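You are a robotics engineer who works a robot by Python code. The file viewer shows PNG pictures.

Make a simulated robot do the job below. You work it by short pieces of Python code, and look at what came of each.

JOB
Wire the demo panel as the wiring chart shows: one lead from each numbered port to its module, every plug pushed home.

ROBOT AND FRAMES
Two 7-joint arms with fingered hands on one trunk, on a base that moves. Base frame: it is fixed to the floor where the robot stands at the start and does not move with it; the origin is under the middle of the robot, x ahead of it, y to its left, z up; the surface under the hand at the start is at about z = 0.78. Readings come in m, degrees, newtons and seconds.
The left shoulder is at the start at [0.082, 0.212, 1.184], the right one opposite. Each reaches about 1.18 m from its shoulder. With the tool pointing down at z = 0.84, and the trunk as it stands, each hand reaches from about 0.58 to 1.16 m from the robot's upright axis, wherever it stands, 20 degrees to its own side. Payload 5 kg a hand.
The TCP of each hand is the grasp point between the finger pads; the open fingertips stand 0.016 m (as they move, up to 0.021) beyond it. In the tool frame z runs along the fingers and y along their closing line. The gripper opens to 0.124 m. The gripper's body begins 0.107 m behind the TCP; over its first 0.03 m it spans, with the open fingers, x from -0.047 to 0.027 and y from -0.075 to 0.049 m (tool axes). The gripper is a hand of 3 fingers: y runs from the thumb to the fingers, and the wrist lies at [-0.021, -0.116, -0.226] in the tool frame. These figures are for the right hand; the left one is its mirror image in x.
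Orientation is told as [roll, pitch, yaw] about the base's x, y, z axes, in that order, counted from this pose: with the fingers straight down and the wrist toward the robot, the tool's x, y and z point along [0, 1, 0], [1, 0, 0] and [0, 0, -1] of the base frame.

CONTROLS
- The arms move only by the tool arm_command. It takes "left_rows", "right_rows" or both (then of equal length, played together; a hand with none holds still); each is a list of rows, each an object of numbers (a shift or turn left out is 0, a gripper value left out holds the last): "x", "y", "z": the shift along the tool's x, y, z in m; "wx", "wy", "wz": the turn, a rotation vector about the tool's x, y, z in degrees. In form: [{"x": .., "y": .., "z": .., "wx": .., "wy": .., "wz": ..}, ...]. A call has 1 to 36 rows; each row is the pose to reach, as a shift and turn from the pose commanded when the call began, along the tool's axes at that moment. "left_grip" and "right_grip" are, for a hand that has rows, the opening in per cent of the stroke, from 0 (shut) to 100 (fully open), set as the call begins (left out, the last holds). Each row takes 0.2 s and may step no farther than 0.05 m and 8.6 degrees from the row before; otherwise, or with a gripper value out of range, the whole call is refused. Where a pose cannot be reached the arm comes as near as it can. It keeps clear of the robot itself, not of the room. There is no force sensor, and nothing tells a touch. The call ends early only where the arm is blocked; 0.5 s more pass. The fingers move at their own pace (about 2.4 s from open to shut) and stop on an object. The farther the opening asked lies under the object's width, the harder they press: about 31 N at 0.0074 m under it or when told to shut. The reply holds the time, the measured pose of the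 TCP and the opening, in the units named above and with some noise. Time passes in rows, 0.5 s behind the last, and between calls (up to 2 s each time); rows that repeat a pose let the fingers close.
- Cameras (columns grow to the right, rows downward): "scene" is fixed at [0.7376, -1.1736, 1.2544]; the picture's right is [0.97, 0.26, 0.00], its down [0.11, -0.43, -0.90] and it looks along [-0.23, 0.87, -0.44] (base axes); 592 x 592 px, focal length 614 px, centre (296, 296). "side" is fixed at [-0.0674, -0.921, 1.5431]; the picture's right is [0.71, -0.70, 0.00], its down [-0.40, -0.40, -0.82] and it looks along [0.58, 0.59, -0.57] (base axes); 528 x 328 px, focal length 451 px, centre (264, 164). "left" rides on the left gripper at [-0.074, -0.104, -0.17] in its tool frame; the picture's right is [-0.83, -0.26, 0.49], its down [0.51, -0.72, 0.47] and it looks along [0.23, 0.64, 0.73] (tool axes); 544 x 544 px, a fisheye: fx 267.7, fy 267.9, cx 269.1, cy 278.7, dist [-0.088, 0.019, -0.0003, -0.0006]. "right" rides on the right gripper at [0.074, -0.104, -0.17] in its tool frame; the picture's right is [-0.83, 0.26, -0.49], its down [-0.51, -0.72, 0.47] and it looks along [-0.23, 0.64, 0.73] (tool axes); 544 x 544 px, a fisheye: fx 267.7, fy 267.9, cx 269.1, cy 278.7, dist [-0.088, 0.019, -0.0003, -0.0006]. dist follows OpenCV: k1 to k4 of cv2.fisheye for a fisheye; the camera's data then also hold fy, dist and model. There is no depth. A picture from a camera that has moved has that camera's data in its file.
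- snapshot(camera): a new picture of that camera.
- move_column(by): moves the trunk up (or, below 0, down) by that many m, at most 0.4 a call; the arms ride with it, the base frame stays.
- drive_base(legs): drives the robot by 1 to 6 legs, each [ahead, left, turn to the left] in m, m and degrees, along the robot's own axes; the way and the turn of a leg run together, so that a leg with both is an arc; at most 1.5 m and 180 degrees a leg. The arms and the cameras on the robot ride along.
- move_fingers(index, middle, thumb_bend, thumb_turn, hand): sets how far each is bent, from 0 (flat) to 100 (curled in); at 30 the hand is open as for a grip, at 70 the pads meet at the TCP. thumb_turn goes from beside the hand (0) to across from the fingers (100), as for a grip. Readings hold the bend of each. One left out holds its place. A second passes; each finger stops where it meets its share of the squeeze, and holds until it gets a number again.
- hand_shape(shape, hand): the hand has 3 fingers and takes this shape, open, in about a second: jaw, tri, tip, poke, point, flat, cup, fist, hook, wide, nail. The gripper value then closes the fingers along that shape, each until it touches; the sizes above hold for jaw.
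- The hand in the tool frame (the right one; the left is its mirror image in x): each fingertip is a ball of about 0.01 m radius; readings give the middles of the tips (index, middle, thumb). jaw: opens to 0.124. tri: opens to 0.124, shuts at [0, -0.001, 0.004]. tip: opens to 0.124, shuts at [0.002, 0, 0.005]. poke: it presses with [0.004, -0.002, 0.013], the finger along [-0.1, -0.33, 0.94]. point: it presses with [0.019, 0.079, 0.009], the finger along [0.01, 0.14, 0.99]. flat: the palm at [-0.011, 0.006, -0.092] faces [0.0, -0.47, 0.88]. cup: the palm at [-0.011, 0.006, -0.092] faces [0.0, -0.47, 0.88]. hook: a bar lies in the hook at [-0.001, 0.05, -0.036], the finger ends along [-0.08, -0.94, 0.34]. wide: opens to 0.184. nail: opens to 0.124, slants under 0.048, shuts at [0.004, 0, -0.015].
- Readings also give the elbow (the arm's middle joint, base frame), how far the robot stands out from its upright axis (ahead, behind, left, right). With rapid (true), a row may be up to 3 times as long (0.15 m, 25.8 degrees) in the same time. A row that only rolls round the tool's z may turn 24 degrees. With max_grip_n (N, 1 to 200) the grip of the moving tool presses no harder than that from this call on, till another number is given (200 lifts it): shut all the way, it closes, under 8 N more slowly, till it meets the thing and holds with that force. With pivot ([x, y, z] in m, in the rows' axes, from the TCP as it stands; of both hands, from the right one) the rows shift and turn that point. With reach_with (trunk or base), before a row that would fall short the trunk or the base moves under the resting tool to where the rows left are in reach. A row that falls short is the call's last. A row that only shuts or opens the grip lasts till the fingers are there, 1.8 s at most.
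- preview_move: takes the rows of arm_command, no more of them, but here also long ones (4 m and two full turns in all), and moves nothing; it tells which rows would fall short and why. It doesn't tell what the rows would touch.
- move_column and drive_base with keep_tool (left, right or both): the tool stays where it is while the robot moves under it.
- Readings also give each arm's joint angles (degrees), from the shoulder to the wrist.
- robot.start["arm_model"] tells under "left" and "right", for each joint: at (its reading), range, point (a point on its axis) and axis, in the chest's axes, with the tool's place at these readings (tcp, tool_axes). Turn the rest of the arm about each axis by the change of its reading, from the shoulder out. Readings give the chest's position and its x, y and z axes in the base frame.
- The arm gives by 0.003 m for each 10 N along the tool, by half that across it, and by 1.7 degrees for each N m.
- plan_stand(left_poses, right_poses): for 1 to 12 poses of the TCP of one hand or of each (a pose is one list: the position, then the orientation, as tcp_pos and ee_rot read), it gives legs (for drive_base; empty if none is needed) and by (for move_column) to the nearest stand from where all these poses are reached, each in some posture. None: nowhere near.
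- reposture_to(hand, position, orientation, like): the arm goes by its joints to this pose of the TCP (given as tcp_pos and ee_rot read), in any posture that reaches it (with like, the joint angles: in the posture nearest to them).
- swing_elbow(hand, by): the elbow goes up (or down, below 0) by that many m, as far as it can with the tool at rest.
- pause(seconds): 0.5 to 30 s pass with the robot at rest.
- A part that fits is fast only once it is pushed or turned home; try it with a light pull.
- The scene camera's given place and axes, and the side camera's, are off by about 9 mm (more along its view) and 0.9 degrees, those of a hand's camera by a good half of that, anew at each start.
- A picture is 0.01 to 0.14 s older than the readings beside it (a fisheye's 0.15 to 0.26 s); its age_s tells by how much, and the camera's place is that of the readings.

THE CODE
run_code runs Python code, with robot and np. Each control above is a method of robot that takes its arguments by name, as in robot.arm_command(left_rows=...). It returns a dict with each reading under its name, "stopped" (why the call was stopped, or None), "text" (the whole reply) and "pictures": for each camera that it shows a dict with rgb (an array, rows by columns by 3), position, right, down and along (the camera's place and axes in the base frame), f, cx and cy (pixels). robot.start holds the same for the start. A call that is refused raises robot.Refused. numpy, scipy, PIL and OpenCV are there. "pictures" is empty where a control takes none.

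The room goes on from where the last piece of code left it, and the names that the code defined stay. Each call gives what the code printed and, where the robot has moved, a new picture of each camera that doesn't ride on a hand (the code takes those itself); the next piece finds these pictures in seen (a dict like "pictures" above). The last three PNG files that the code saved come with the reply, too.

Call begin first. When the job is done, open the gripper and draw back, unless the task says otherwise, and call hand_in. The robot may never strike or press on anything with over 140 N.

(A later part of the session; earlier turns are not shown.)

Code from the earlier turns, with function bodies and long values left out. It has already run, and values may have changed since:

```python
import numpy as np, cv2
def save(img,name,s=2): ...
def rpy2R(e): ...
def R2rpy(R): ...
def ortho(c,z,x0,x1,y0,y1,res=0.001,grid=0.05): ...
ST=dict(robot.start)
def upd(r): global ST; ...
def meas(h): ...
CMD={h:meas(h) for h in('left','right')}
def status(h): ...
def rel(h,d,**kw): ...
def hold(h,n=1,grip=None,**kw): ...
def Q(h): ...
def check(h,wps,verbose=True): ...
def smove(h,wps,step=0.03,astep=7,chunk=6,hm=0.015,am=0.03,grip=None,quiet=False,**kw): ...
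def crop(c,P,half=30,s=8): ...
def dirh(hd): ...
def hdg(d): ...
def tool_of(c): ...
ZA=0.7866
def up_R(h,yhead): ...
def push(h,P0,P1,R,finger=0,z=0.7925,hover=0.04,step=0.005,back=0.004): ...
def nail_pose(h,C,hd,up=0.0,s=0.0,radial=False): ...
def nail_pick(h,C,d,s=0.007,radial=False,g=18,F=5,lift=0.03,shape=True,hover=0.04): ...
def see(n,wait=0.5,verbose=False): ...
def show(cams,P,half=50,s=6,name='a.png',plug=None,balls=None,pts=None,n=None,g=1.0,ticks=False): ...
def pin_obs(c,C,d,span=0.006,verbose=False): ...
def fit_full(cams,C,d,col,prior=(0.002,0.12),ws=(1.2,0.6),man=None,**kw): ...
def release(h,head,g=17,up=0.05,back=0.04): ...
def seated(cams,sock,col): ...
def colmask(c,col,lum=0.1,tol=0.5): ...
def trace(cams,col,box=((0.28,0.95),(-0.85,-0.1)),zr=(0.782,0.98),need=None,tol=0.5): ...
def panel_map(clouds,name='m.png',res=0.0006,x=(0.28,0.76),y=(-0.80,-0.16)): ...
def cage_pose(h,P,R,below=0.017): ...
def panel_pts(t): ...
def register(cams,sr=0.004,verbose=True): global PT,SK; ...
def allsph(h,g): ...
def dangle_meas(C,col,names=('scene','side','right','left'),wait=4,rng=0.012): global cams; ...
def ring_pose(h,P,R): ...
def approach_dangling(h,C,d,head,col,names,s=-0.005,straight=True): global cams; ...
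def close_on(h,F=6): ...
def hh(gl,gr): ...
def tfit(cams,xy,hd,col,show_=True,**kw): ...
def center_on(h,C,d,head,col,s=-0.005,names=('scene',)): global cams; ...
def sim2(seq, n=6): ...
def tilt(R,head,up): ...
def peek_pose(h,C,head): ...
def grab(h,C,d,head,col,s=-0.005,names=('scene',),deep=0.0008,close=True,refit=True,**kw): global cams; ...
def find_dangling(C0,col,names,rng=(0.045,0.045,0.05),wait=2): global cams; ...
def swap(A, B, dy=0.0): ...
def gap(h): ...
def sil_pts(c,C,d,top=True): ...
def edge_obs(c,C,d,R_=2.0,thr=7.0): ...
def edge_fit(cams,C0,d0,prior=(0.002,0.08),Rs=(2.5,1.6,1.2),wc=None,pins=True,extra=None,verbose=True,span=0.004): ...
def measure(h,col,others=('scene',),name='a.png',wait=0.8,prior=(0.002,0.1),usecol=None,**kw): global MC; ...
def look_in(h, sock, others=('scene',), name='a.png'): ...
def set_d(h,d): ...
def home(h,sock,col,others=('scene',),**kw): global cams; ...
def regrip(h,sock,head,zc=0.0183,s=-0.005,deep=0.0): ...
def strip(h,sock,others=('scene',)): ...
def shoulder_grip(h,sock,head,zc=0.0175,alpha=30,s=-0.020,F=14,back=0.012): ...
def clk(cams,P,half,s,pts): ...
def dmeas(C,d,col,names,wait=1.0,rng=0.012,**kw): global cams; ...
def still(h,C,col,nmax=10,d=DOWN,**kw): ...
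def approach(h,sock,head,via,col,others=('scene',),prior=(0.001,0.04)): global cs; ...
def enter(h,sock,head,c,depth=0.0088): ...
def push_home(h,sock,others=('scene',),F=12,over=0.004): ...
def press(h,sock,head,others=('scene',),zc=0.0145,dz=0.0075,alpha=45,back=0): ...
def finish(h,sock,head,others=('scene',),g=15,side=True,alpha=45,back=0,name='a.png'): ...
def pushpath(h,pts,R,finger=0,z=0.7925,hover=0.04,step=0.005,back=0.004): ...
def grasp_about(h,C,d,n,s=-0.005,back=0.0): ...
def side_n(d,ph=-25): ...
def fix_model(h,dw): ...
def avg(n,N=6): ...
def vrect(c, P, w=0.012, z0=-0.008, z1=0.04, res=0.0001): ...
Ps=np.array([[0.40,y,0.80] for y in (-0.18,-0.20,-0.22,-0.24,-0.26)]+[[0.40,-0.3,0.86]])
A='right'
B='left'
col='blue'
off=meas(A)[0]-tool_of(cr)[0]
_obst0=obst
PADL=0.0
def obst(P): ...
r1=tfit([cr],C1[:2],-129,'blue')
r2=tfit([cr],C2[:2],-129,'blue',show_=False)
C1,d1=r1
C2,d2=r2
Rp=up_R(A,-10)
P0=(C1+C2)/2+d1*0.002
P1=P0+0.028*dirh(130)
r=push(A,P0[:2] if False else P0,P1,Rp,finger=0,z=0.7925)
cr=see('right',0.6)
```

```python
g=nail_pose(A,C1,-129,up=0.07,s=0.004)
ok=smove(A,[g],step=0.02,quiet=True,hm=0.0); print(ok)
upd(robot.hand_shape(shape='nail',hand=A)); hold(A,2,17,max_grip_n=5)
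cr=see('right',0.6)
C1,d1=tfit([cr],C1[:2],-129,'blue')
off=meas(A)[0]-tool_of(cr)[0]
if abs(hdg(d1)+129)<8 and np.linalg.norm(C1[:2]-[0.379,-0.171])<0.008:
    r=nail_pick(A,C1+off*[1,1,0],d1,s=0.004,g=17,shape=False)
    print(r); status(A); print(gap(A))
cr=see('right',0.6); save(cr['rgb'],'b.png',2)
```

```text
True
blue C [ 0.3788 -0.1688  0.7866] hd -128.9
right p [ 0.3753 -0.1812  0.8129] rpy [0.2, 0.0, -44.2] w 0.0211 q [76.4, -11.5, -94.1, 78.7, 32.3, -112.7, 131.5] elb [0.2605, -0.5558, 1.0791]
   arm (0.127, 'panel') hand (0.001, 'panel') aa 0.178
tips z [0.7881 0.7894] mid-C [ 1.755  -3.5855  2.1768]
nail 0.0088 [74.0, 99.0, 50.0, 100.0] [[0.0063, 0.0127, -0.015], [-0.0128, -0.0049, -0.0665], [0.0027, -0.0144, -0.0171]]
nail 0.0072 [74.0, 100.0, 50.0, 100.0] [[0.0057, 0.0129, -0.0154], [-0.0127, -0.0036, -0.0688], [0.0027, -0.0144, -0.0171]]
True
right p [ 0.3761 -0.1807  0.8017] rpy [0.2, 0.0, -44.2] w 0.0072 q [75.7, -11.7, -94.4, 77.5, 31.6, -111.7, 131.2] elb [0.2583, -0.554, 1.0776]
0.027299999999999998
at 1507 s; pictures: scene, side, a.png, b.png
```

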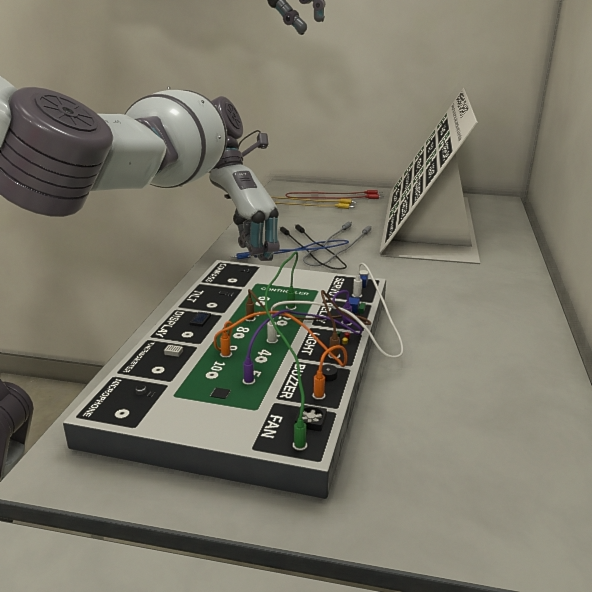

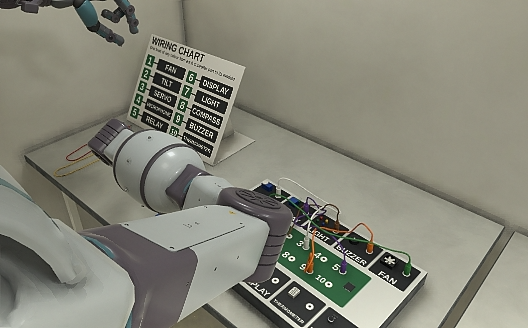

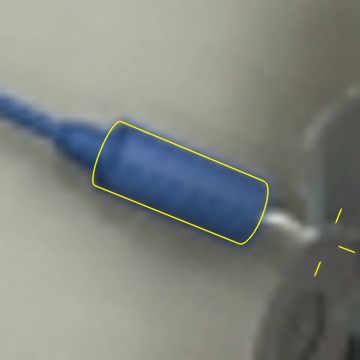

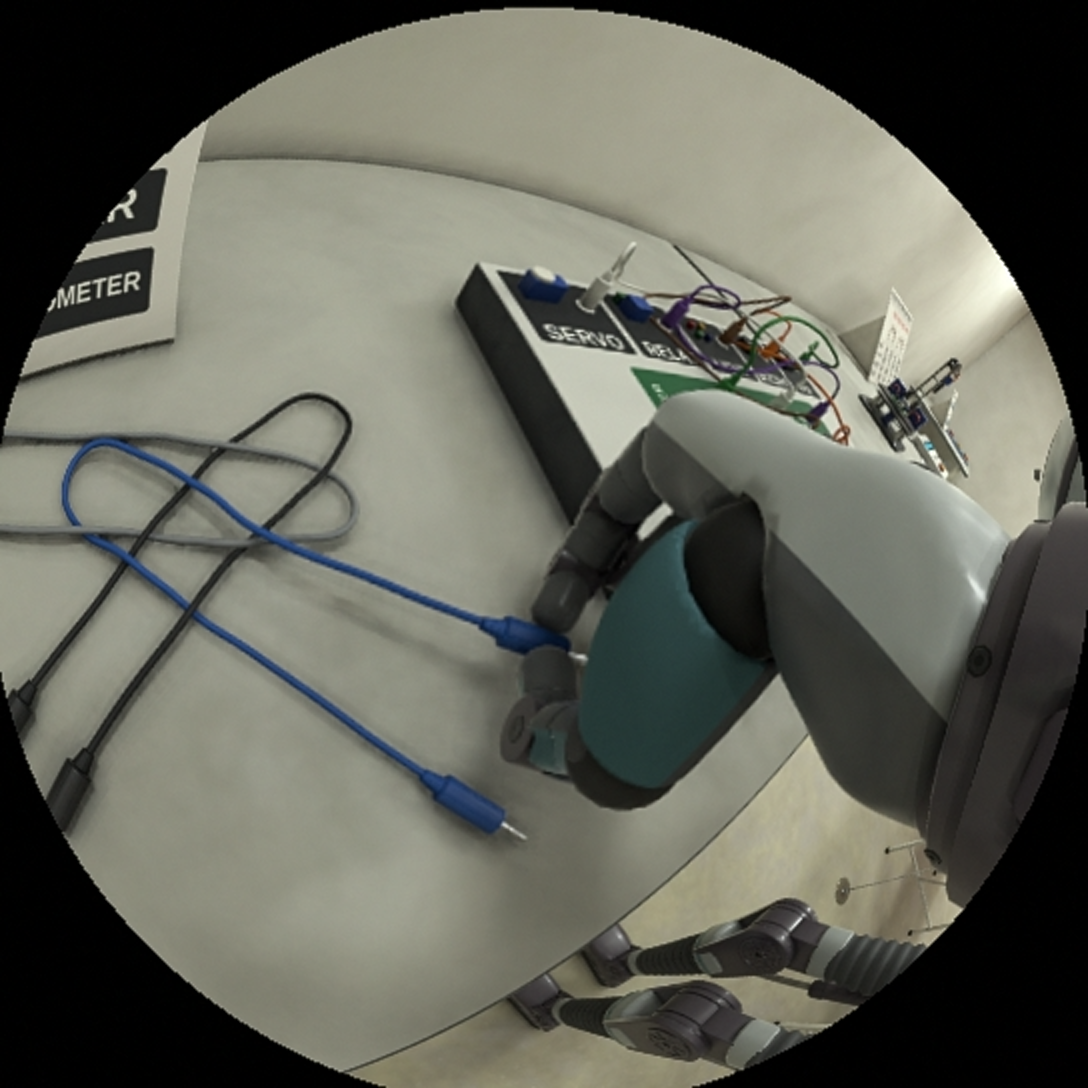

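```python
gl=(np.array([0.40,0.16,1.42]),rpy2R([0,-40,0]))
print(check('left',[gl],verbose=False))
ok=smove('left',[gl],step=0.035,quiet=True); print(ok)
p,R=CMD[A]
wp=[(np.array([0.42,-0.16,0.88]),rpy2R([0,-3,-35])),(np.array([0.50,-0.11,0.98]),rpy2R([0,-12,-15]))]
print(check(A,wp,verbose=False))
ok=smove(A,wp,step=0.015,quiet=True,hm=-0.005); print(ok, gap(A))
cr=see('right',0.6); save(cr['rgb'],'b.png',2)
```

```text
{'hand': (0.196, 'lwall'), 'arm': (0.136, 'lwall'), 'aa': 0.21, 'ok': True, 'q': array([124., 106., -77., 113.,  84., -42.,  12.])}
True
{'hand': (0.014, 'panel'), 'arm': (0.138, 'panel'), 'aa': 0.282, 'ok': True, 'q': array([ 95., -15., -95.,  75.,  31., -98., 104.])}
True 0.0269
at 1517 s; pictures: scene, side, b.png
```

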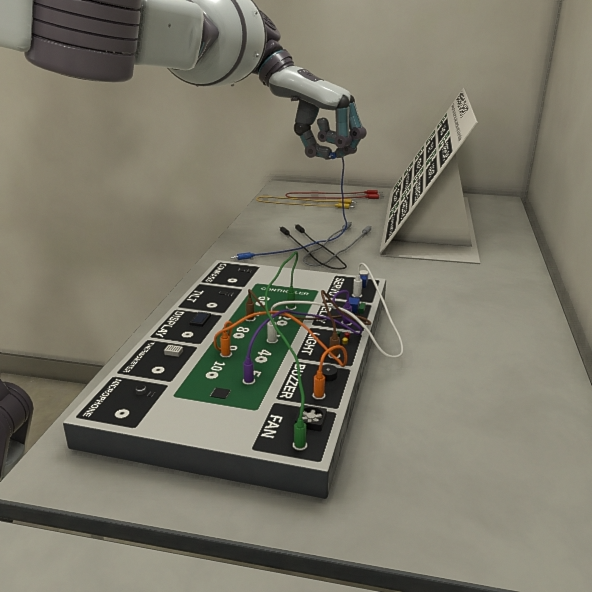

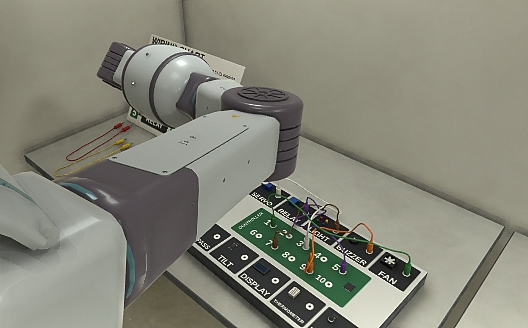

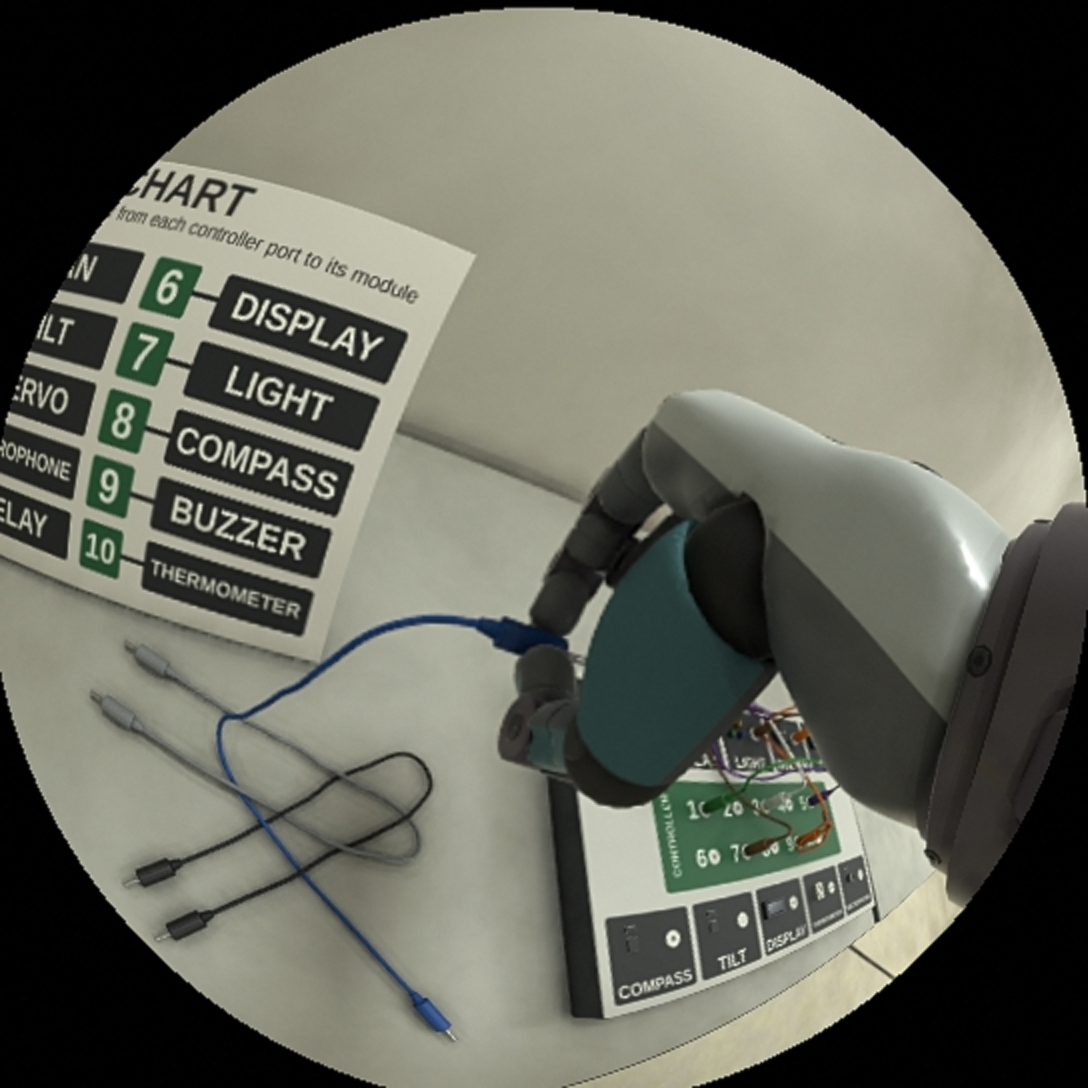

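```python
wp=[(np.array([0.56,-0.07,1.06]),rpy2R([0,-20,-5])),(np.array([0.58,-0.07,1.14]),rpy2R([0,-25,0]))]
print(check(A,wp,verbose=False))
ok=smove(A,wp,step=0.01,quiet=True); print(ok, gap(A))
cr=see('right',0.6); save(cr['rgb'],'b.png',2)
```

```text
{'hand': (0.158, 'chart'), 'arm': (0.282, 'panel'), 'aa': 0.203, 'ok': True, 'q': array([107., -15., -93.,  73.,  28., -86.,  91.])}
True 0.0269
at 1522 s; pictures: scene, side, b.png
```

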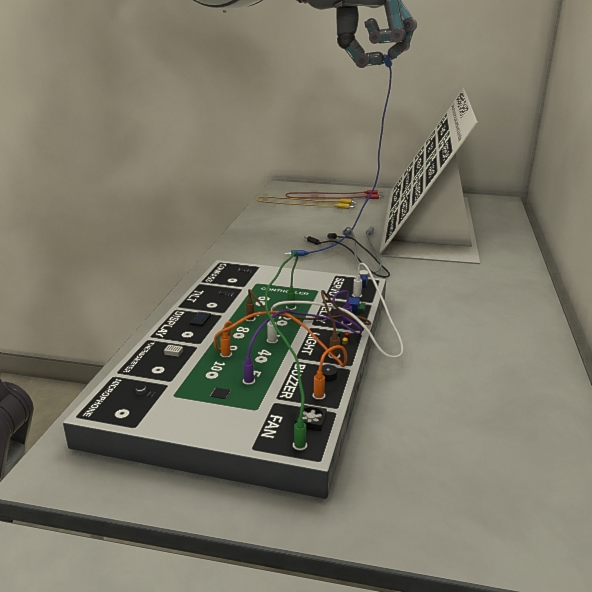

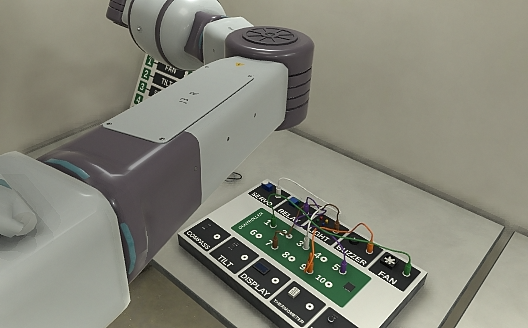

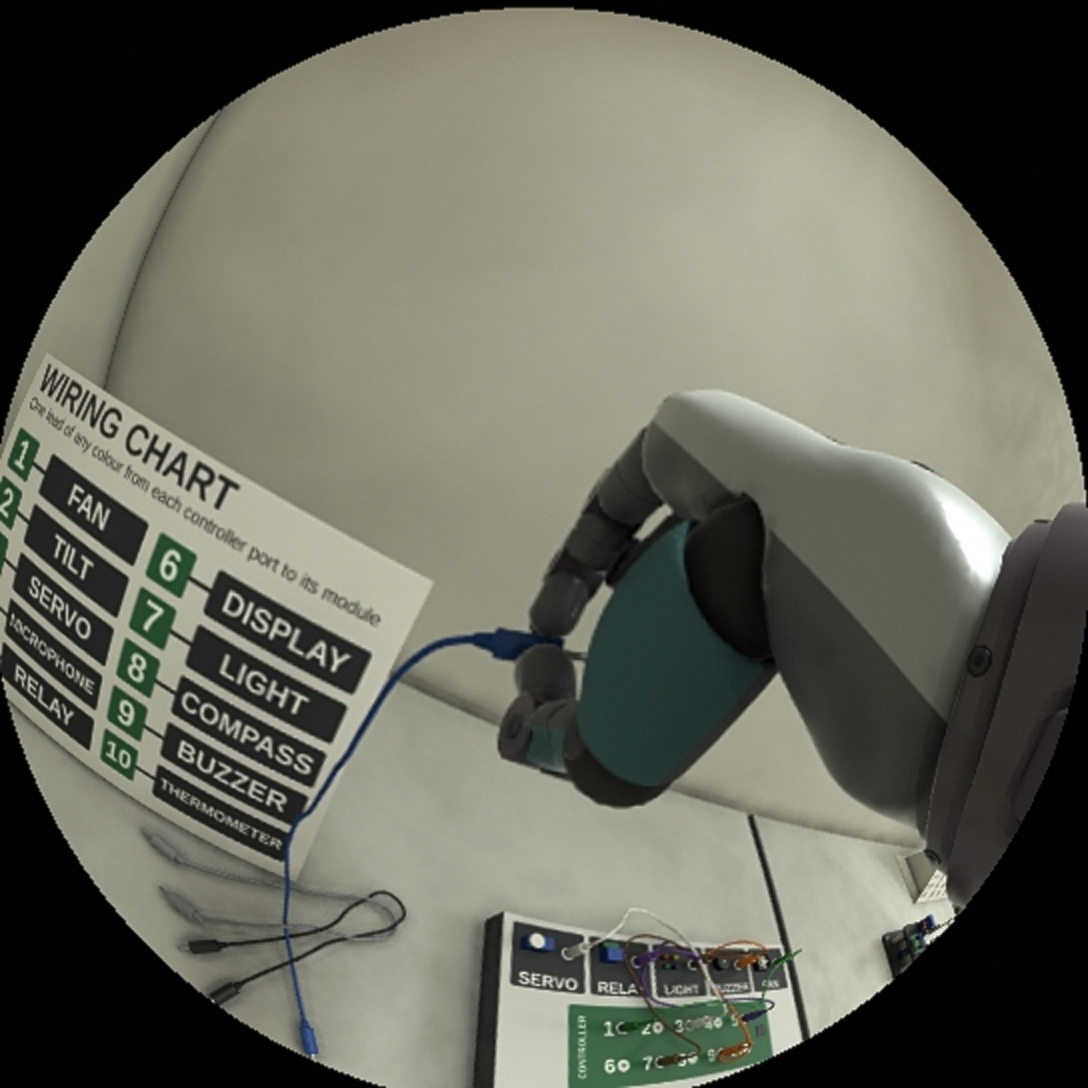

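```python
wp=[(np.array([0.52,-0.09,1.17]),rpy2R([0,-27,0])),(np.array([0.50,-0.11,1.22]),rpy2R([0,-30,0]))]
print(check(A,wp,verbose=False))
ok=smove(A,wp,step=0.01,quiet=True); print(ok, gap(A))
cr=see('right',0.6); cl=see('left',0); cs_=see('scene',0)
show([cs_,cr,cl],np.array([0.5,-0.04,0.82]),half=90,s=3)
```

```text
{'hand': (0.211, 'chart'), 'arm': (0.38, 'panel'), 'aa': 0.178, 'ok': True, 'q': array([ 110.,  -10.,  -88.,   91.,   25., -101.,   93.])}
True 0.0269
at 1527 s; pictures: scene, side, a.png
```

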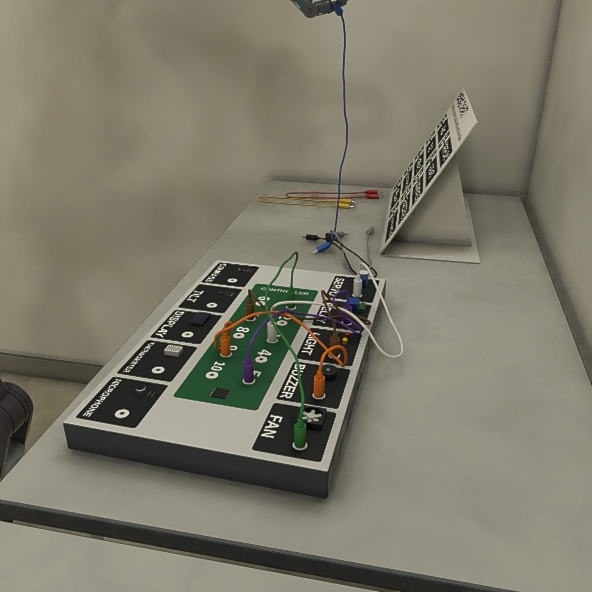

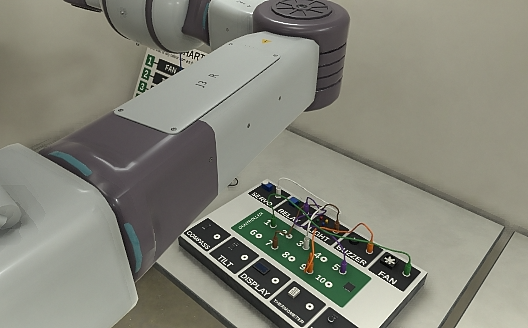

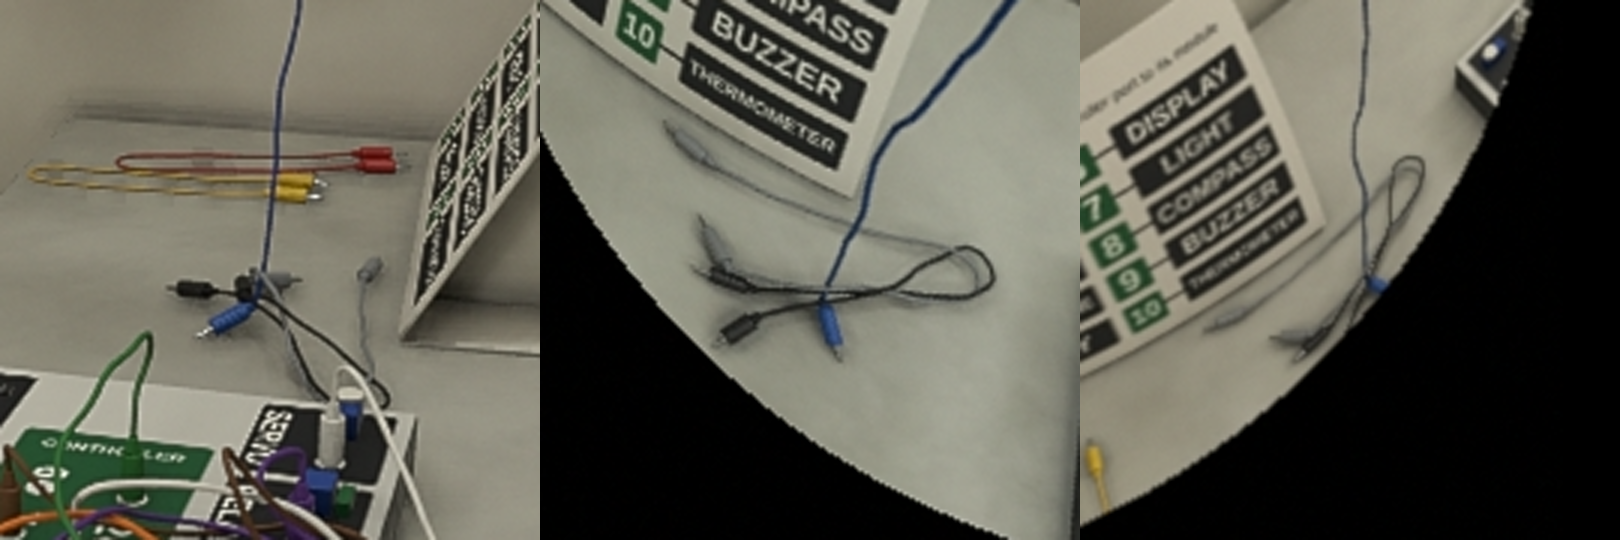

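```python
ims=[]
for k in range(3):
    p,R=CMD[A]
    ok=smove(A,[(p+[0.003,0,0.02],R)],step=0.006,quiet=True)
    cr=see('right',0.6); cs_=see('scene',0)
    ims.append(np.vstack([crop(k_,np.array([0.5,-0.04,0.83]),70,3)[0] for k_ in (cs_,cr)]))
print(gap(A)); save(np.hstack(ims),'a.png',1.2)
```

```text
0.0269
at 1534 s; pictures: scene, side, a.png
```

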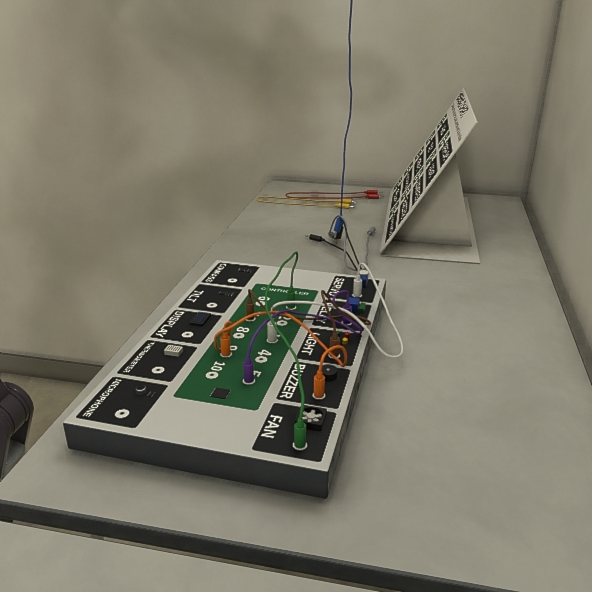

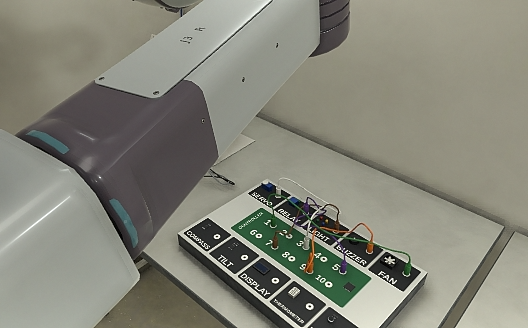

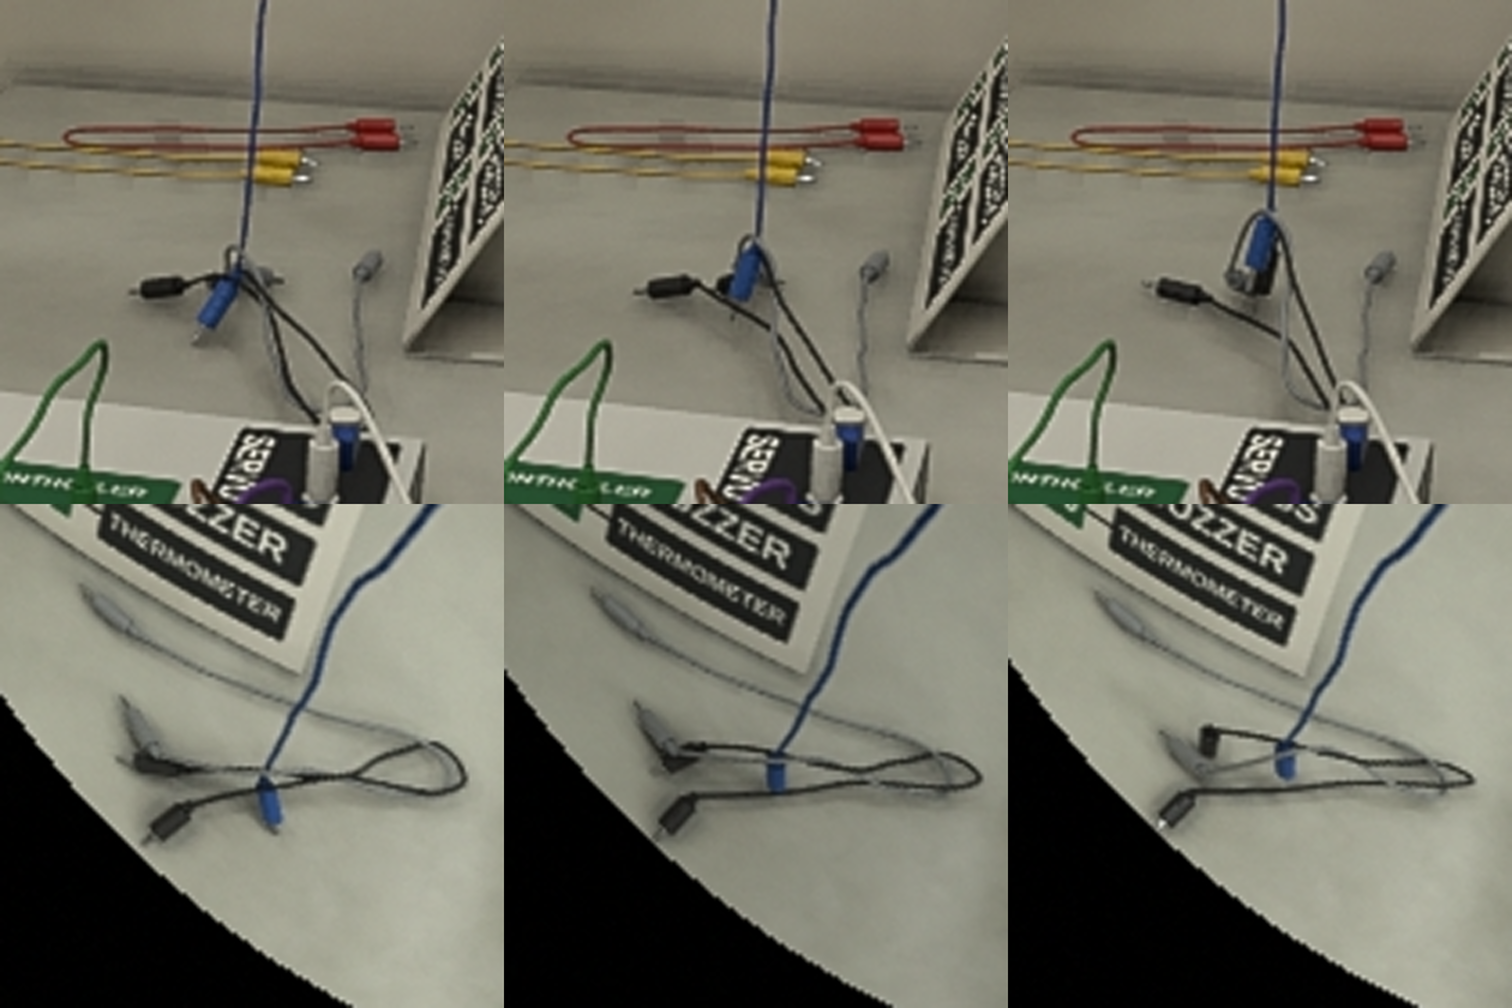

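```python
ims=[]
for k in range(3):
    p,R=CMD[A]
    wp=[(p+[-0.035,0.0,-0.002],R)]
    ok=smove(A,wp,step=0.008,quiet=True); print(ok, Q(A).round(0))
    cr=see('right',0.6); cs_=see('scene',0)
    ims.append(np.vstack([crop(k_,np.array([0.47,-0.04,0.83]),70,3)[0] for k_ in (cs_,cr)]))
print(gap(A)); save(np.hstack(ims),'a.png',1.2)
```

```text
True [ 119.  -10.  -89.   93.   35. -101.   96.]
True [ 122.  -11.  -90.   97.   38. -104.  100.]
True [ 123.  -12.  -90.  100.   41. -106.  104.]
0.0269
at 1543 s; pictures: scene, side, a.png
```

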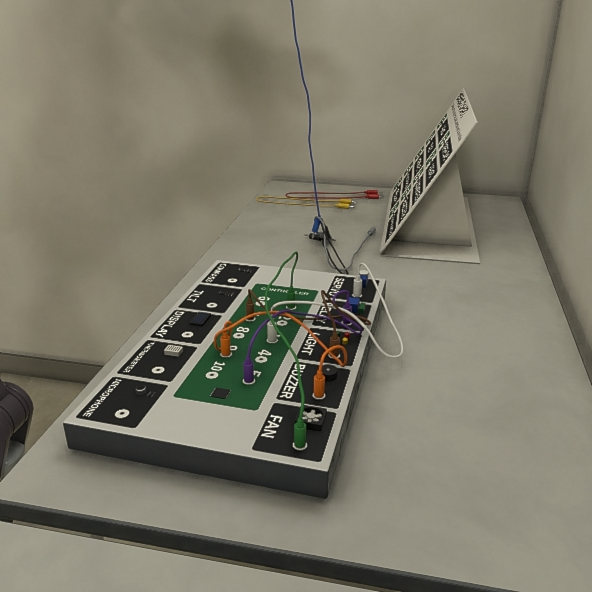

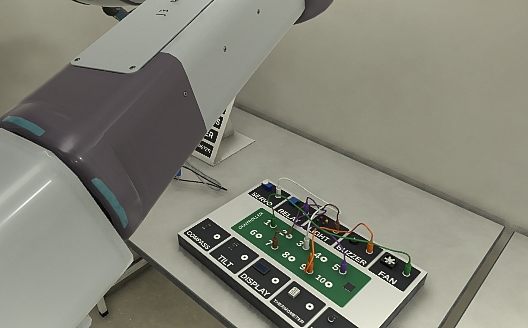

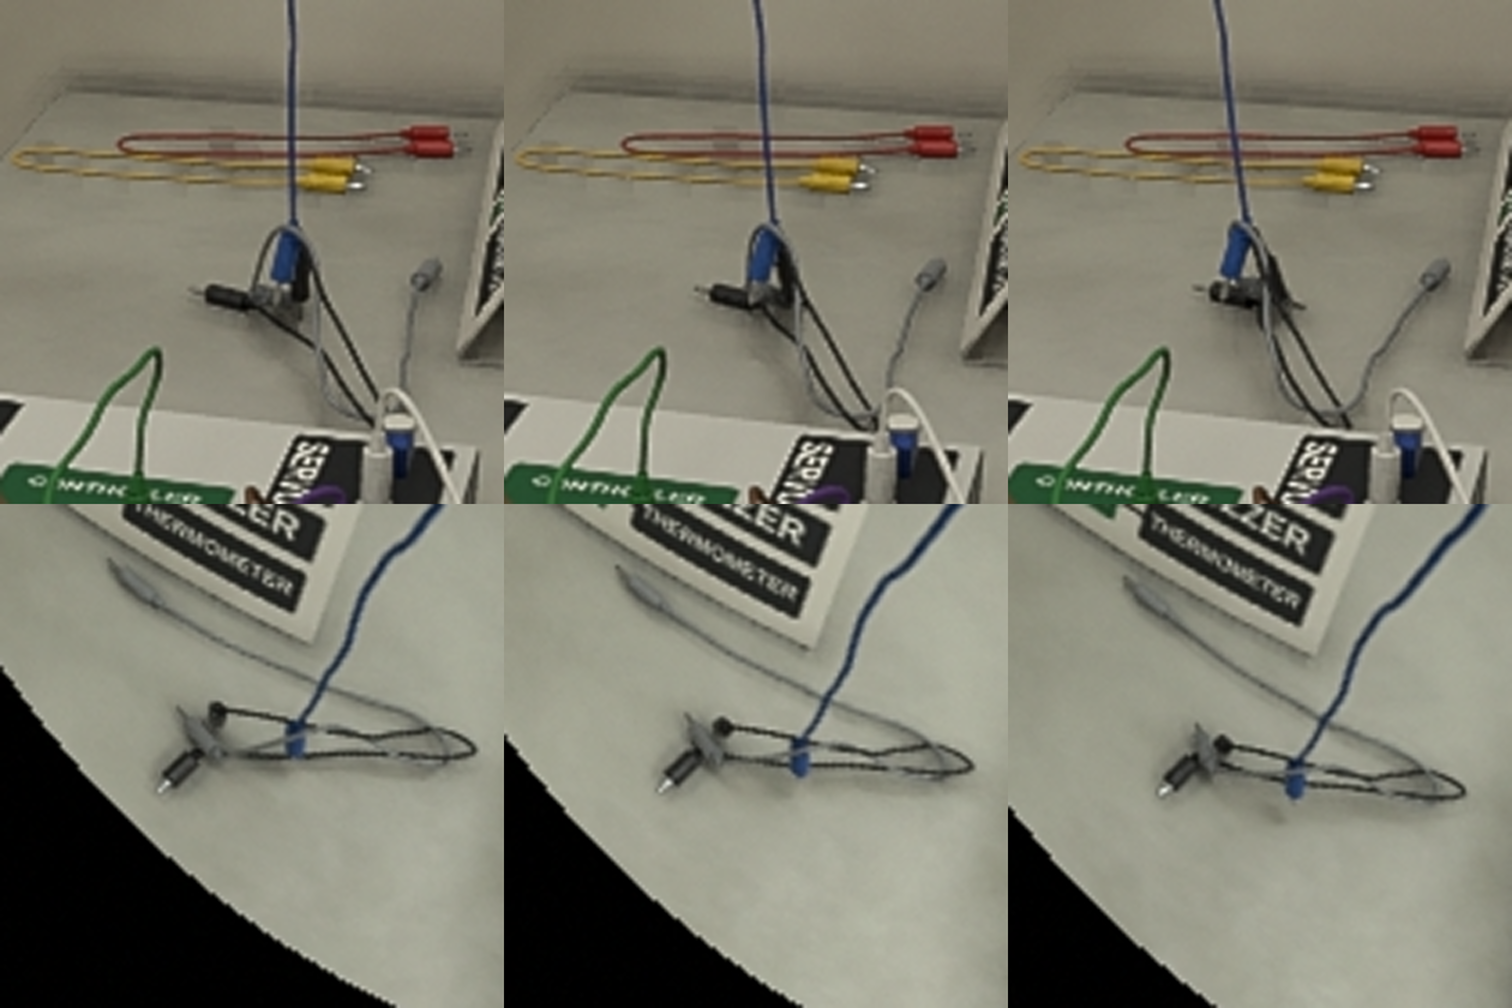

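```python
ims=[]
for dv in ([0.08,0.0,0.0],[0.05,0,-0.003],[0.04,0,-0.006]):
    p,R=CMD[A]
    wp=[(p+dv,R)]
    ok=smove(A,wp,step=0.012,quiet=True); print(ok, Q(A).round(0))
    cr=see('right',0.6); cs_=see('scene',0)
    ims.append(np.vstack([crop(k_,np.array([0.49,-0.04,0.83]),55,4)[0] for k_ in (cs_,cr)]))
print(gap(A),CMD[A][0]); save(np.hstack(ims),'a.png',1.2)
```

```text
True [123. -10. -92.  92.  39. -98.  99.]
True [122.  -9. -93.  86.  37. -92.  96.]
True [119. -10. -92.  81.  35. -89.  92.]
0.0269 [ 0.574 -0.11   1.265]
at 1551 s; pictures: scene, side, a.png
```

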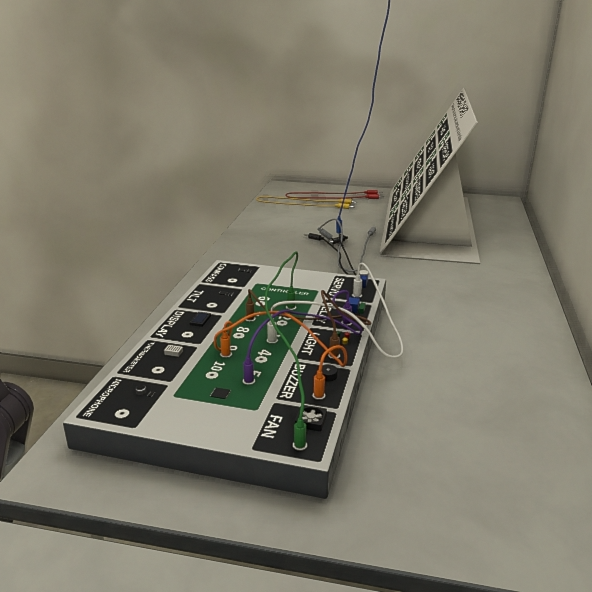

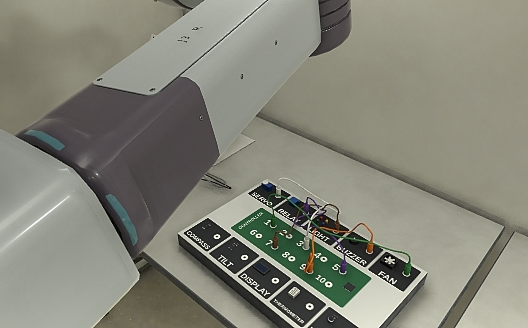

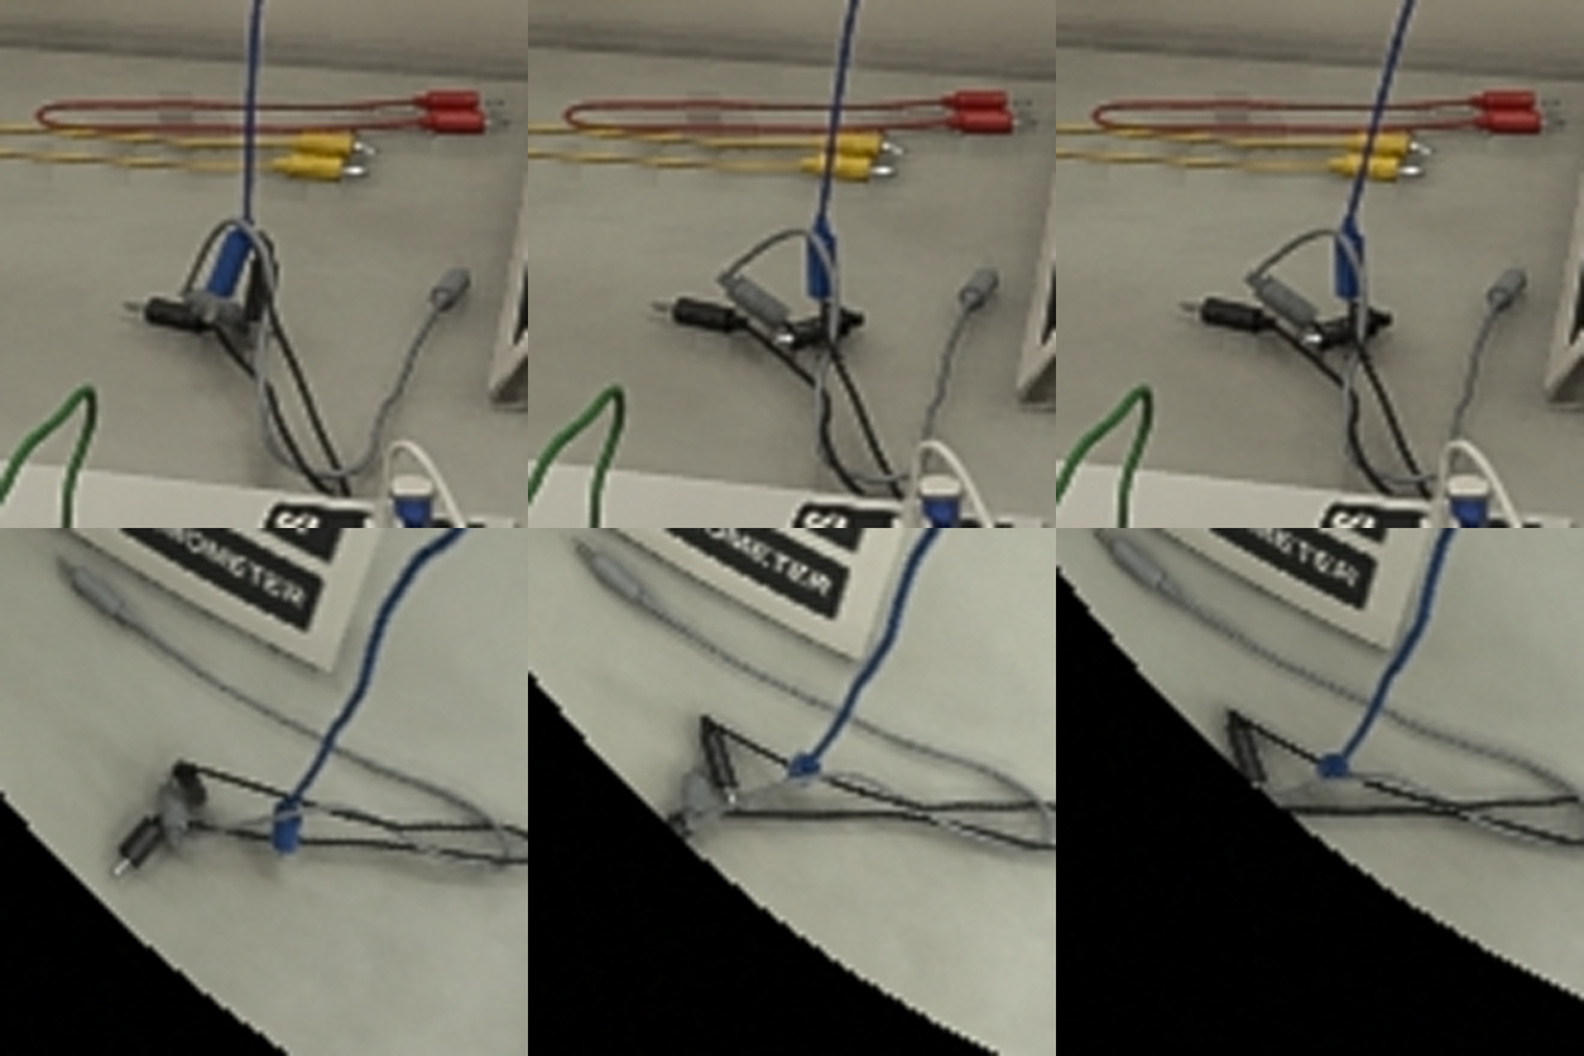

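```python
ims=[]
for dv in ([0.03,0.0,0.0],[0.0,0.04,0.01],[-0.02,0.0,0.02]):
    p,R=CMD[A]
    wp=[(p+dv,R)]
    ok=smove(A,wp,step=0.02,quiet=True); print(ok, Q(A).round(0))
    cr=see('right',0.6); cs_=see('scene',0)
    ims.append(np.vstack([crop(k_,np.array([0.51,-0.04,0.84]),55,4)[0] for k_ in (cs_,cr)]))
print(gap(A),CMD[A][0]); save(np.hstack(ims),'a.png',1.2)
```

```text
True [118. -10. -92.  77.  34. -86.  90.]
True [119. -15. -92.  70.  34. -85.  88.]
True [120. -15. -90.  72.  35. -87.  88.]
0.0269 [ 0.584 -0.07   1.295]
at 1557 s; pictures: scene, side, a.png
```

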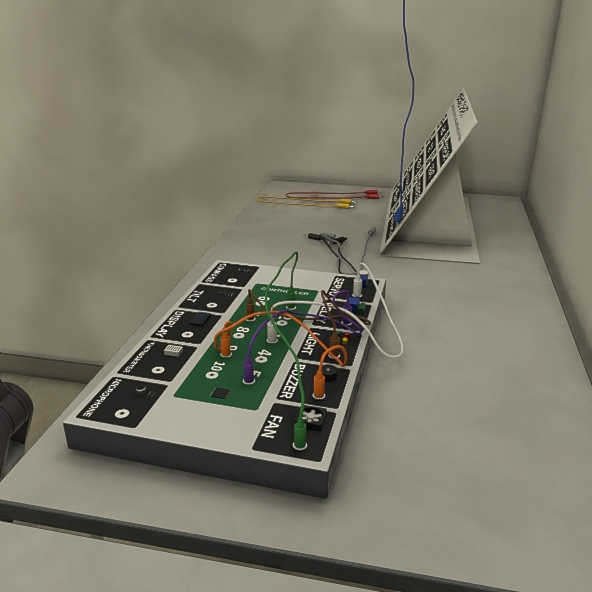

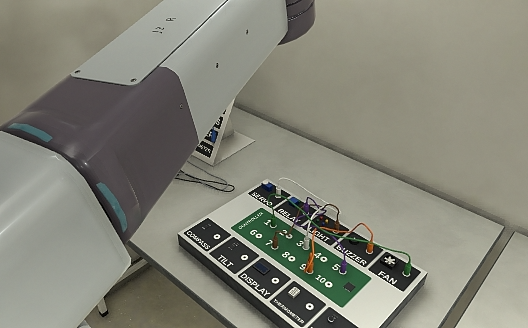

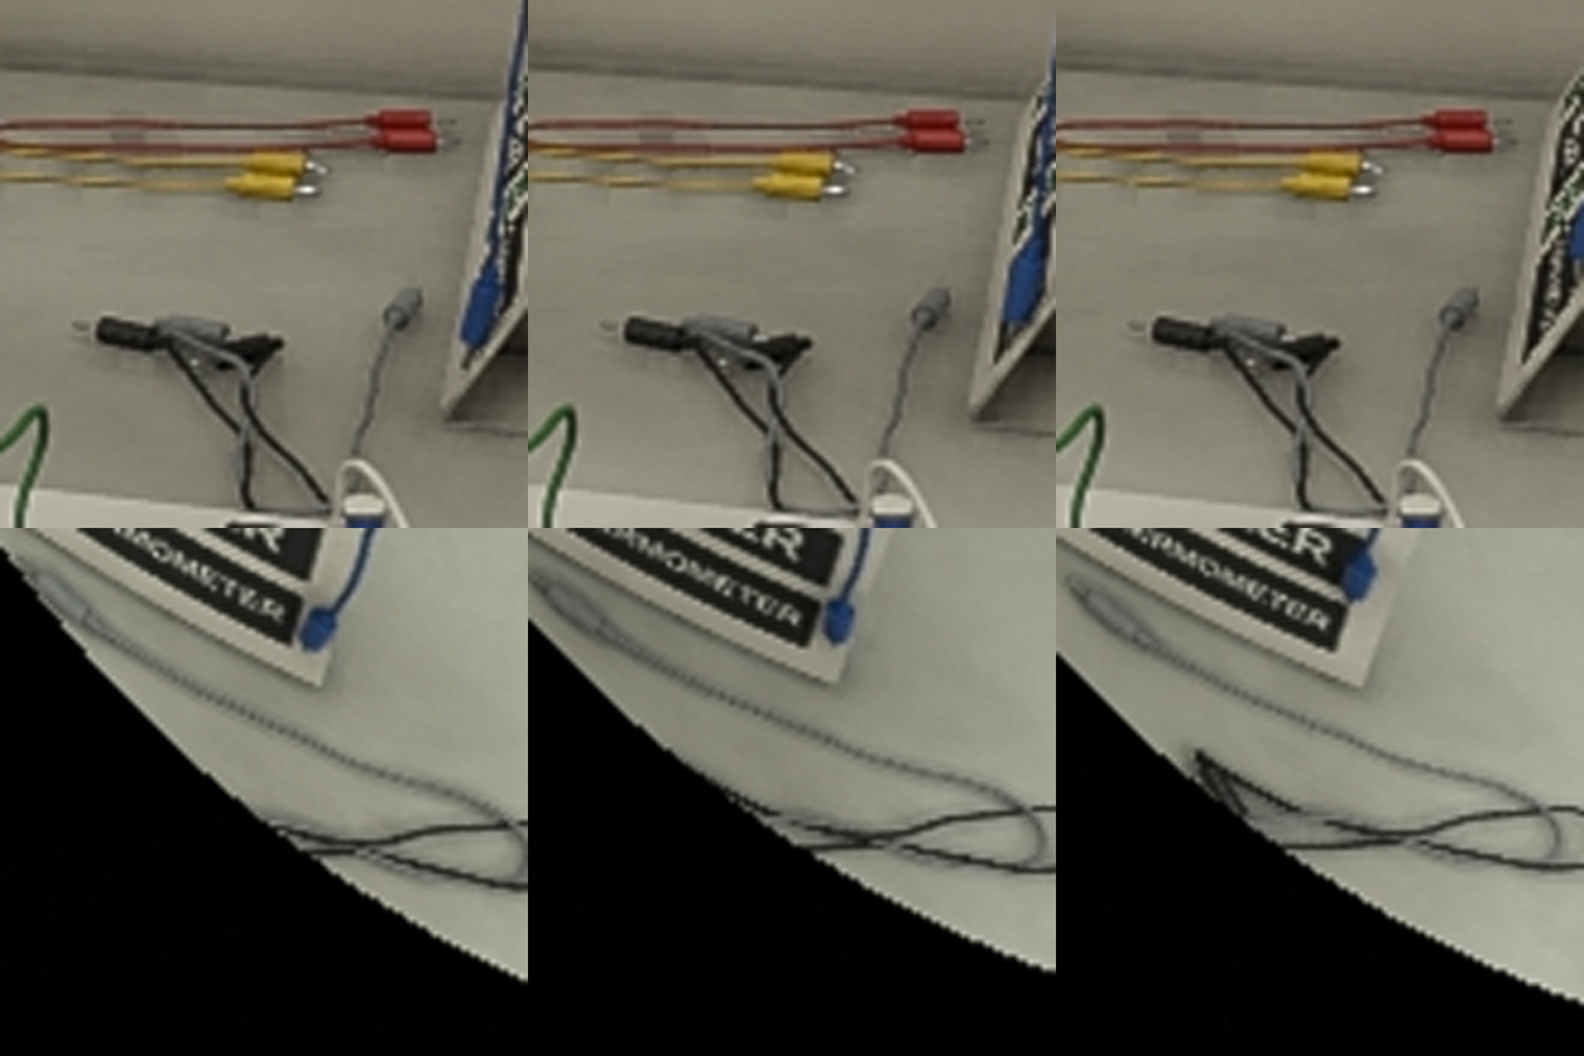

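```python
R40=rpy2R([0,-40,0])
wp=[(np.array([0.58,-0.17,1.38]),rpy2R([0,-36,0])),(np.array([0.62,-0.28,1.45]),R40),(np.array([0.68,-0.56,1.44]),R40),(np.array([0.68,-0.56,1.42]),R40)]
print(check(A,wp,verbose=False))
ok=smove(A,wp,step=0.015,quiet=True); print(ok,gap(A))
C,sc=find_dangling(np.array([0.675,-0.52,0.99]),col,('scene','side','right'))
print(C,sc)
```

```text
{'hand': (0.222, 'wall'), 'arm': (0.302, 'mini'), 'aa': 0.145, 'ok': True, 'q': array([124.,  40., -87., 105.,  33., -70.,  74.])}
True 0.0259
found [ 0.687 -0.499  0.985] 0.57
[ 0.687 -0.499  0.985] 0.5717628294536262
at 1571 s; pictures: scene, side
```

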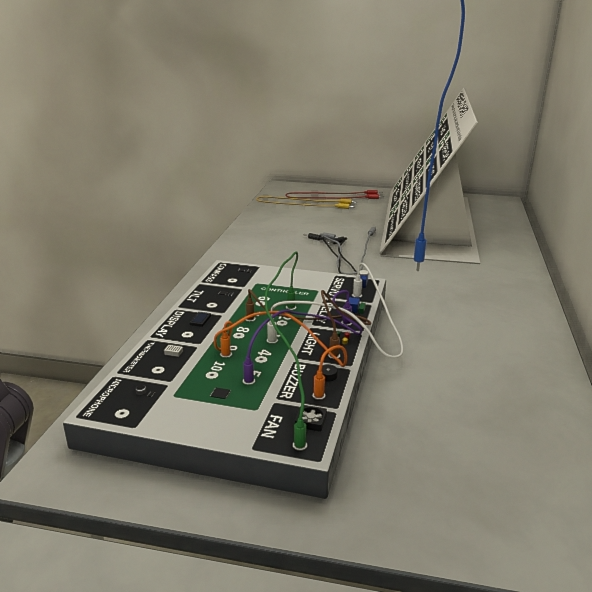

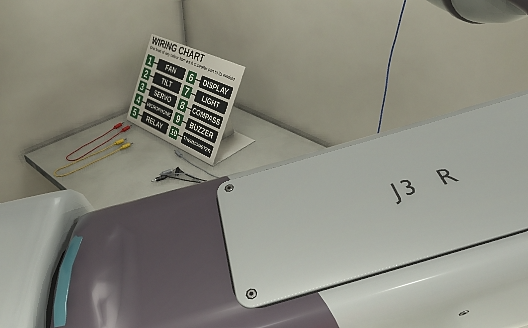

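```python
HB=10
gp=peek_pose(B,C,HB); gp=(gp[0]+[0,0,0.008],gp[1]); print(gp[0], ST['left_shape'])
wp=[(np.array([0.45,-0.10,1.15]),gp[1]),(gp[0]+[-0.06,0.08,0.03],gp[1]),gp]
print(check(B,wp,verbose=False))
ok=smove(B,wp,step=0.035,quiet=True); print(ok)
C,sc=find_dangling(C,col,('scene','left'),wait=1); 
C,d,ok=still(B,C,col); print(C,d,ok)
```

```text
[ 0.6356 -0.5082  1.0411] tip
{'hand': (0.206, 'lwall'), 'arm': (0.131, 'lwall'), 'aa': 0.205, 'ok': True, 'q': array([ 99.,  36., -93., 104.,  34., -38.,   3.])}
True
found [ 0.69  -0.511  0.986] 0.9
C [ 0.69   -0.5116  0.9849] d [ 0.01 -0.   -1.  ] nr [2, None]
C [ 0.69   -0.5116  0.9849] d [ 0.01 -0.   -1.  ] nr [2, None]
C [ 0.69   -0.5115  0.985 ] d [ 0.   -0.01 -1.  ] nr [2, None]
[ 0.69   -0.5115  0.985 ] [ 0.0046 -0.0055 -1.    ] True
at 1583 s; pictures: scene, side
```

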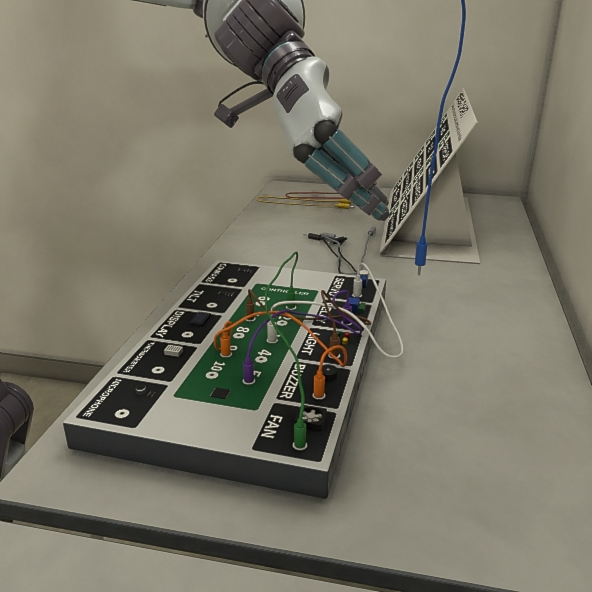

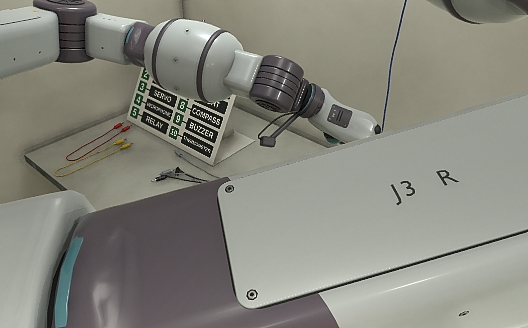

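```python
r=grab(B,C,d,HB,col); print(r, gap(B))
measure(B,col,('scene',))
```

```text
plug moved [0.5 0.8 0.5] err [-0.1  1.2  0.1] nr None
tip 0.0044 [66.0, 100.0, 68.0, 100.0] [[-0.0026, 0.0127, 0.0059], [0.0133, -0.0036, -0.0697], [-0.0002, -0.0144, 0.0039]]
True 0.0271
edges [('le', 11, 4), ('sc', 7, 4)] pins [('le', np.float64(-0.0)), ('le', np.float64(-0.0)), ('le', np.float64(0.0)), ('sc', np.float64(0.1)), ('sc', np.float64(0.0)), ('sc', np.float64(-0.1))] moved [-0.2  0.3 -0.9] tip [ 0.2 -0.3 -0.9]
IH (array([-0.0062, -0.0018,  0.0075]), array([-0.6679, -0.1131,  0.7356])) tip change mm [-0.1 -1.5  0.9] nr [None, None] d [ 0.041  0.027 -0.999] gap 0.0271
at 1592 s; pictures: scene, side, b.png, a.png
```

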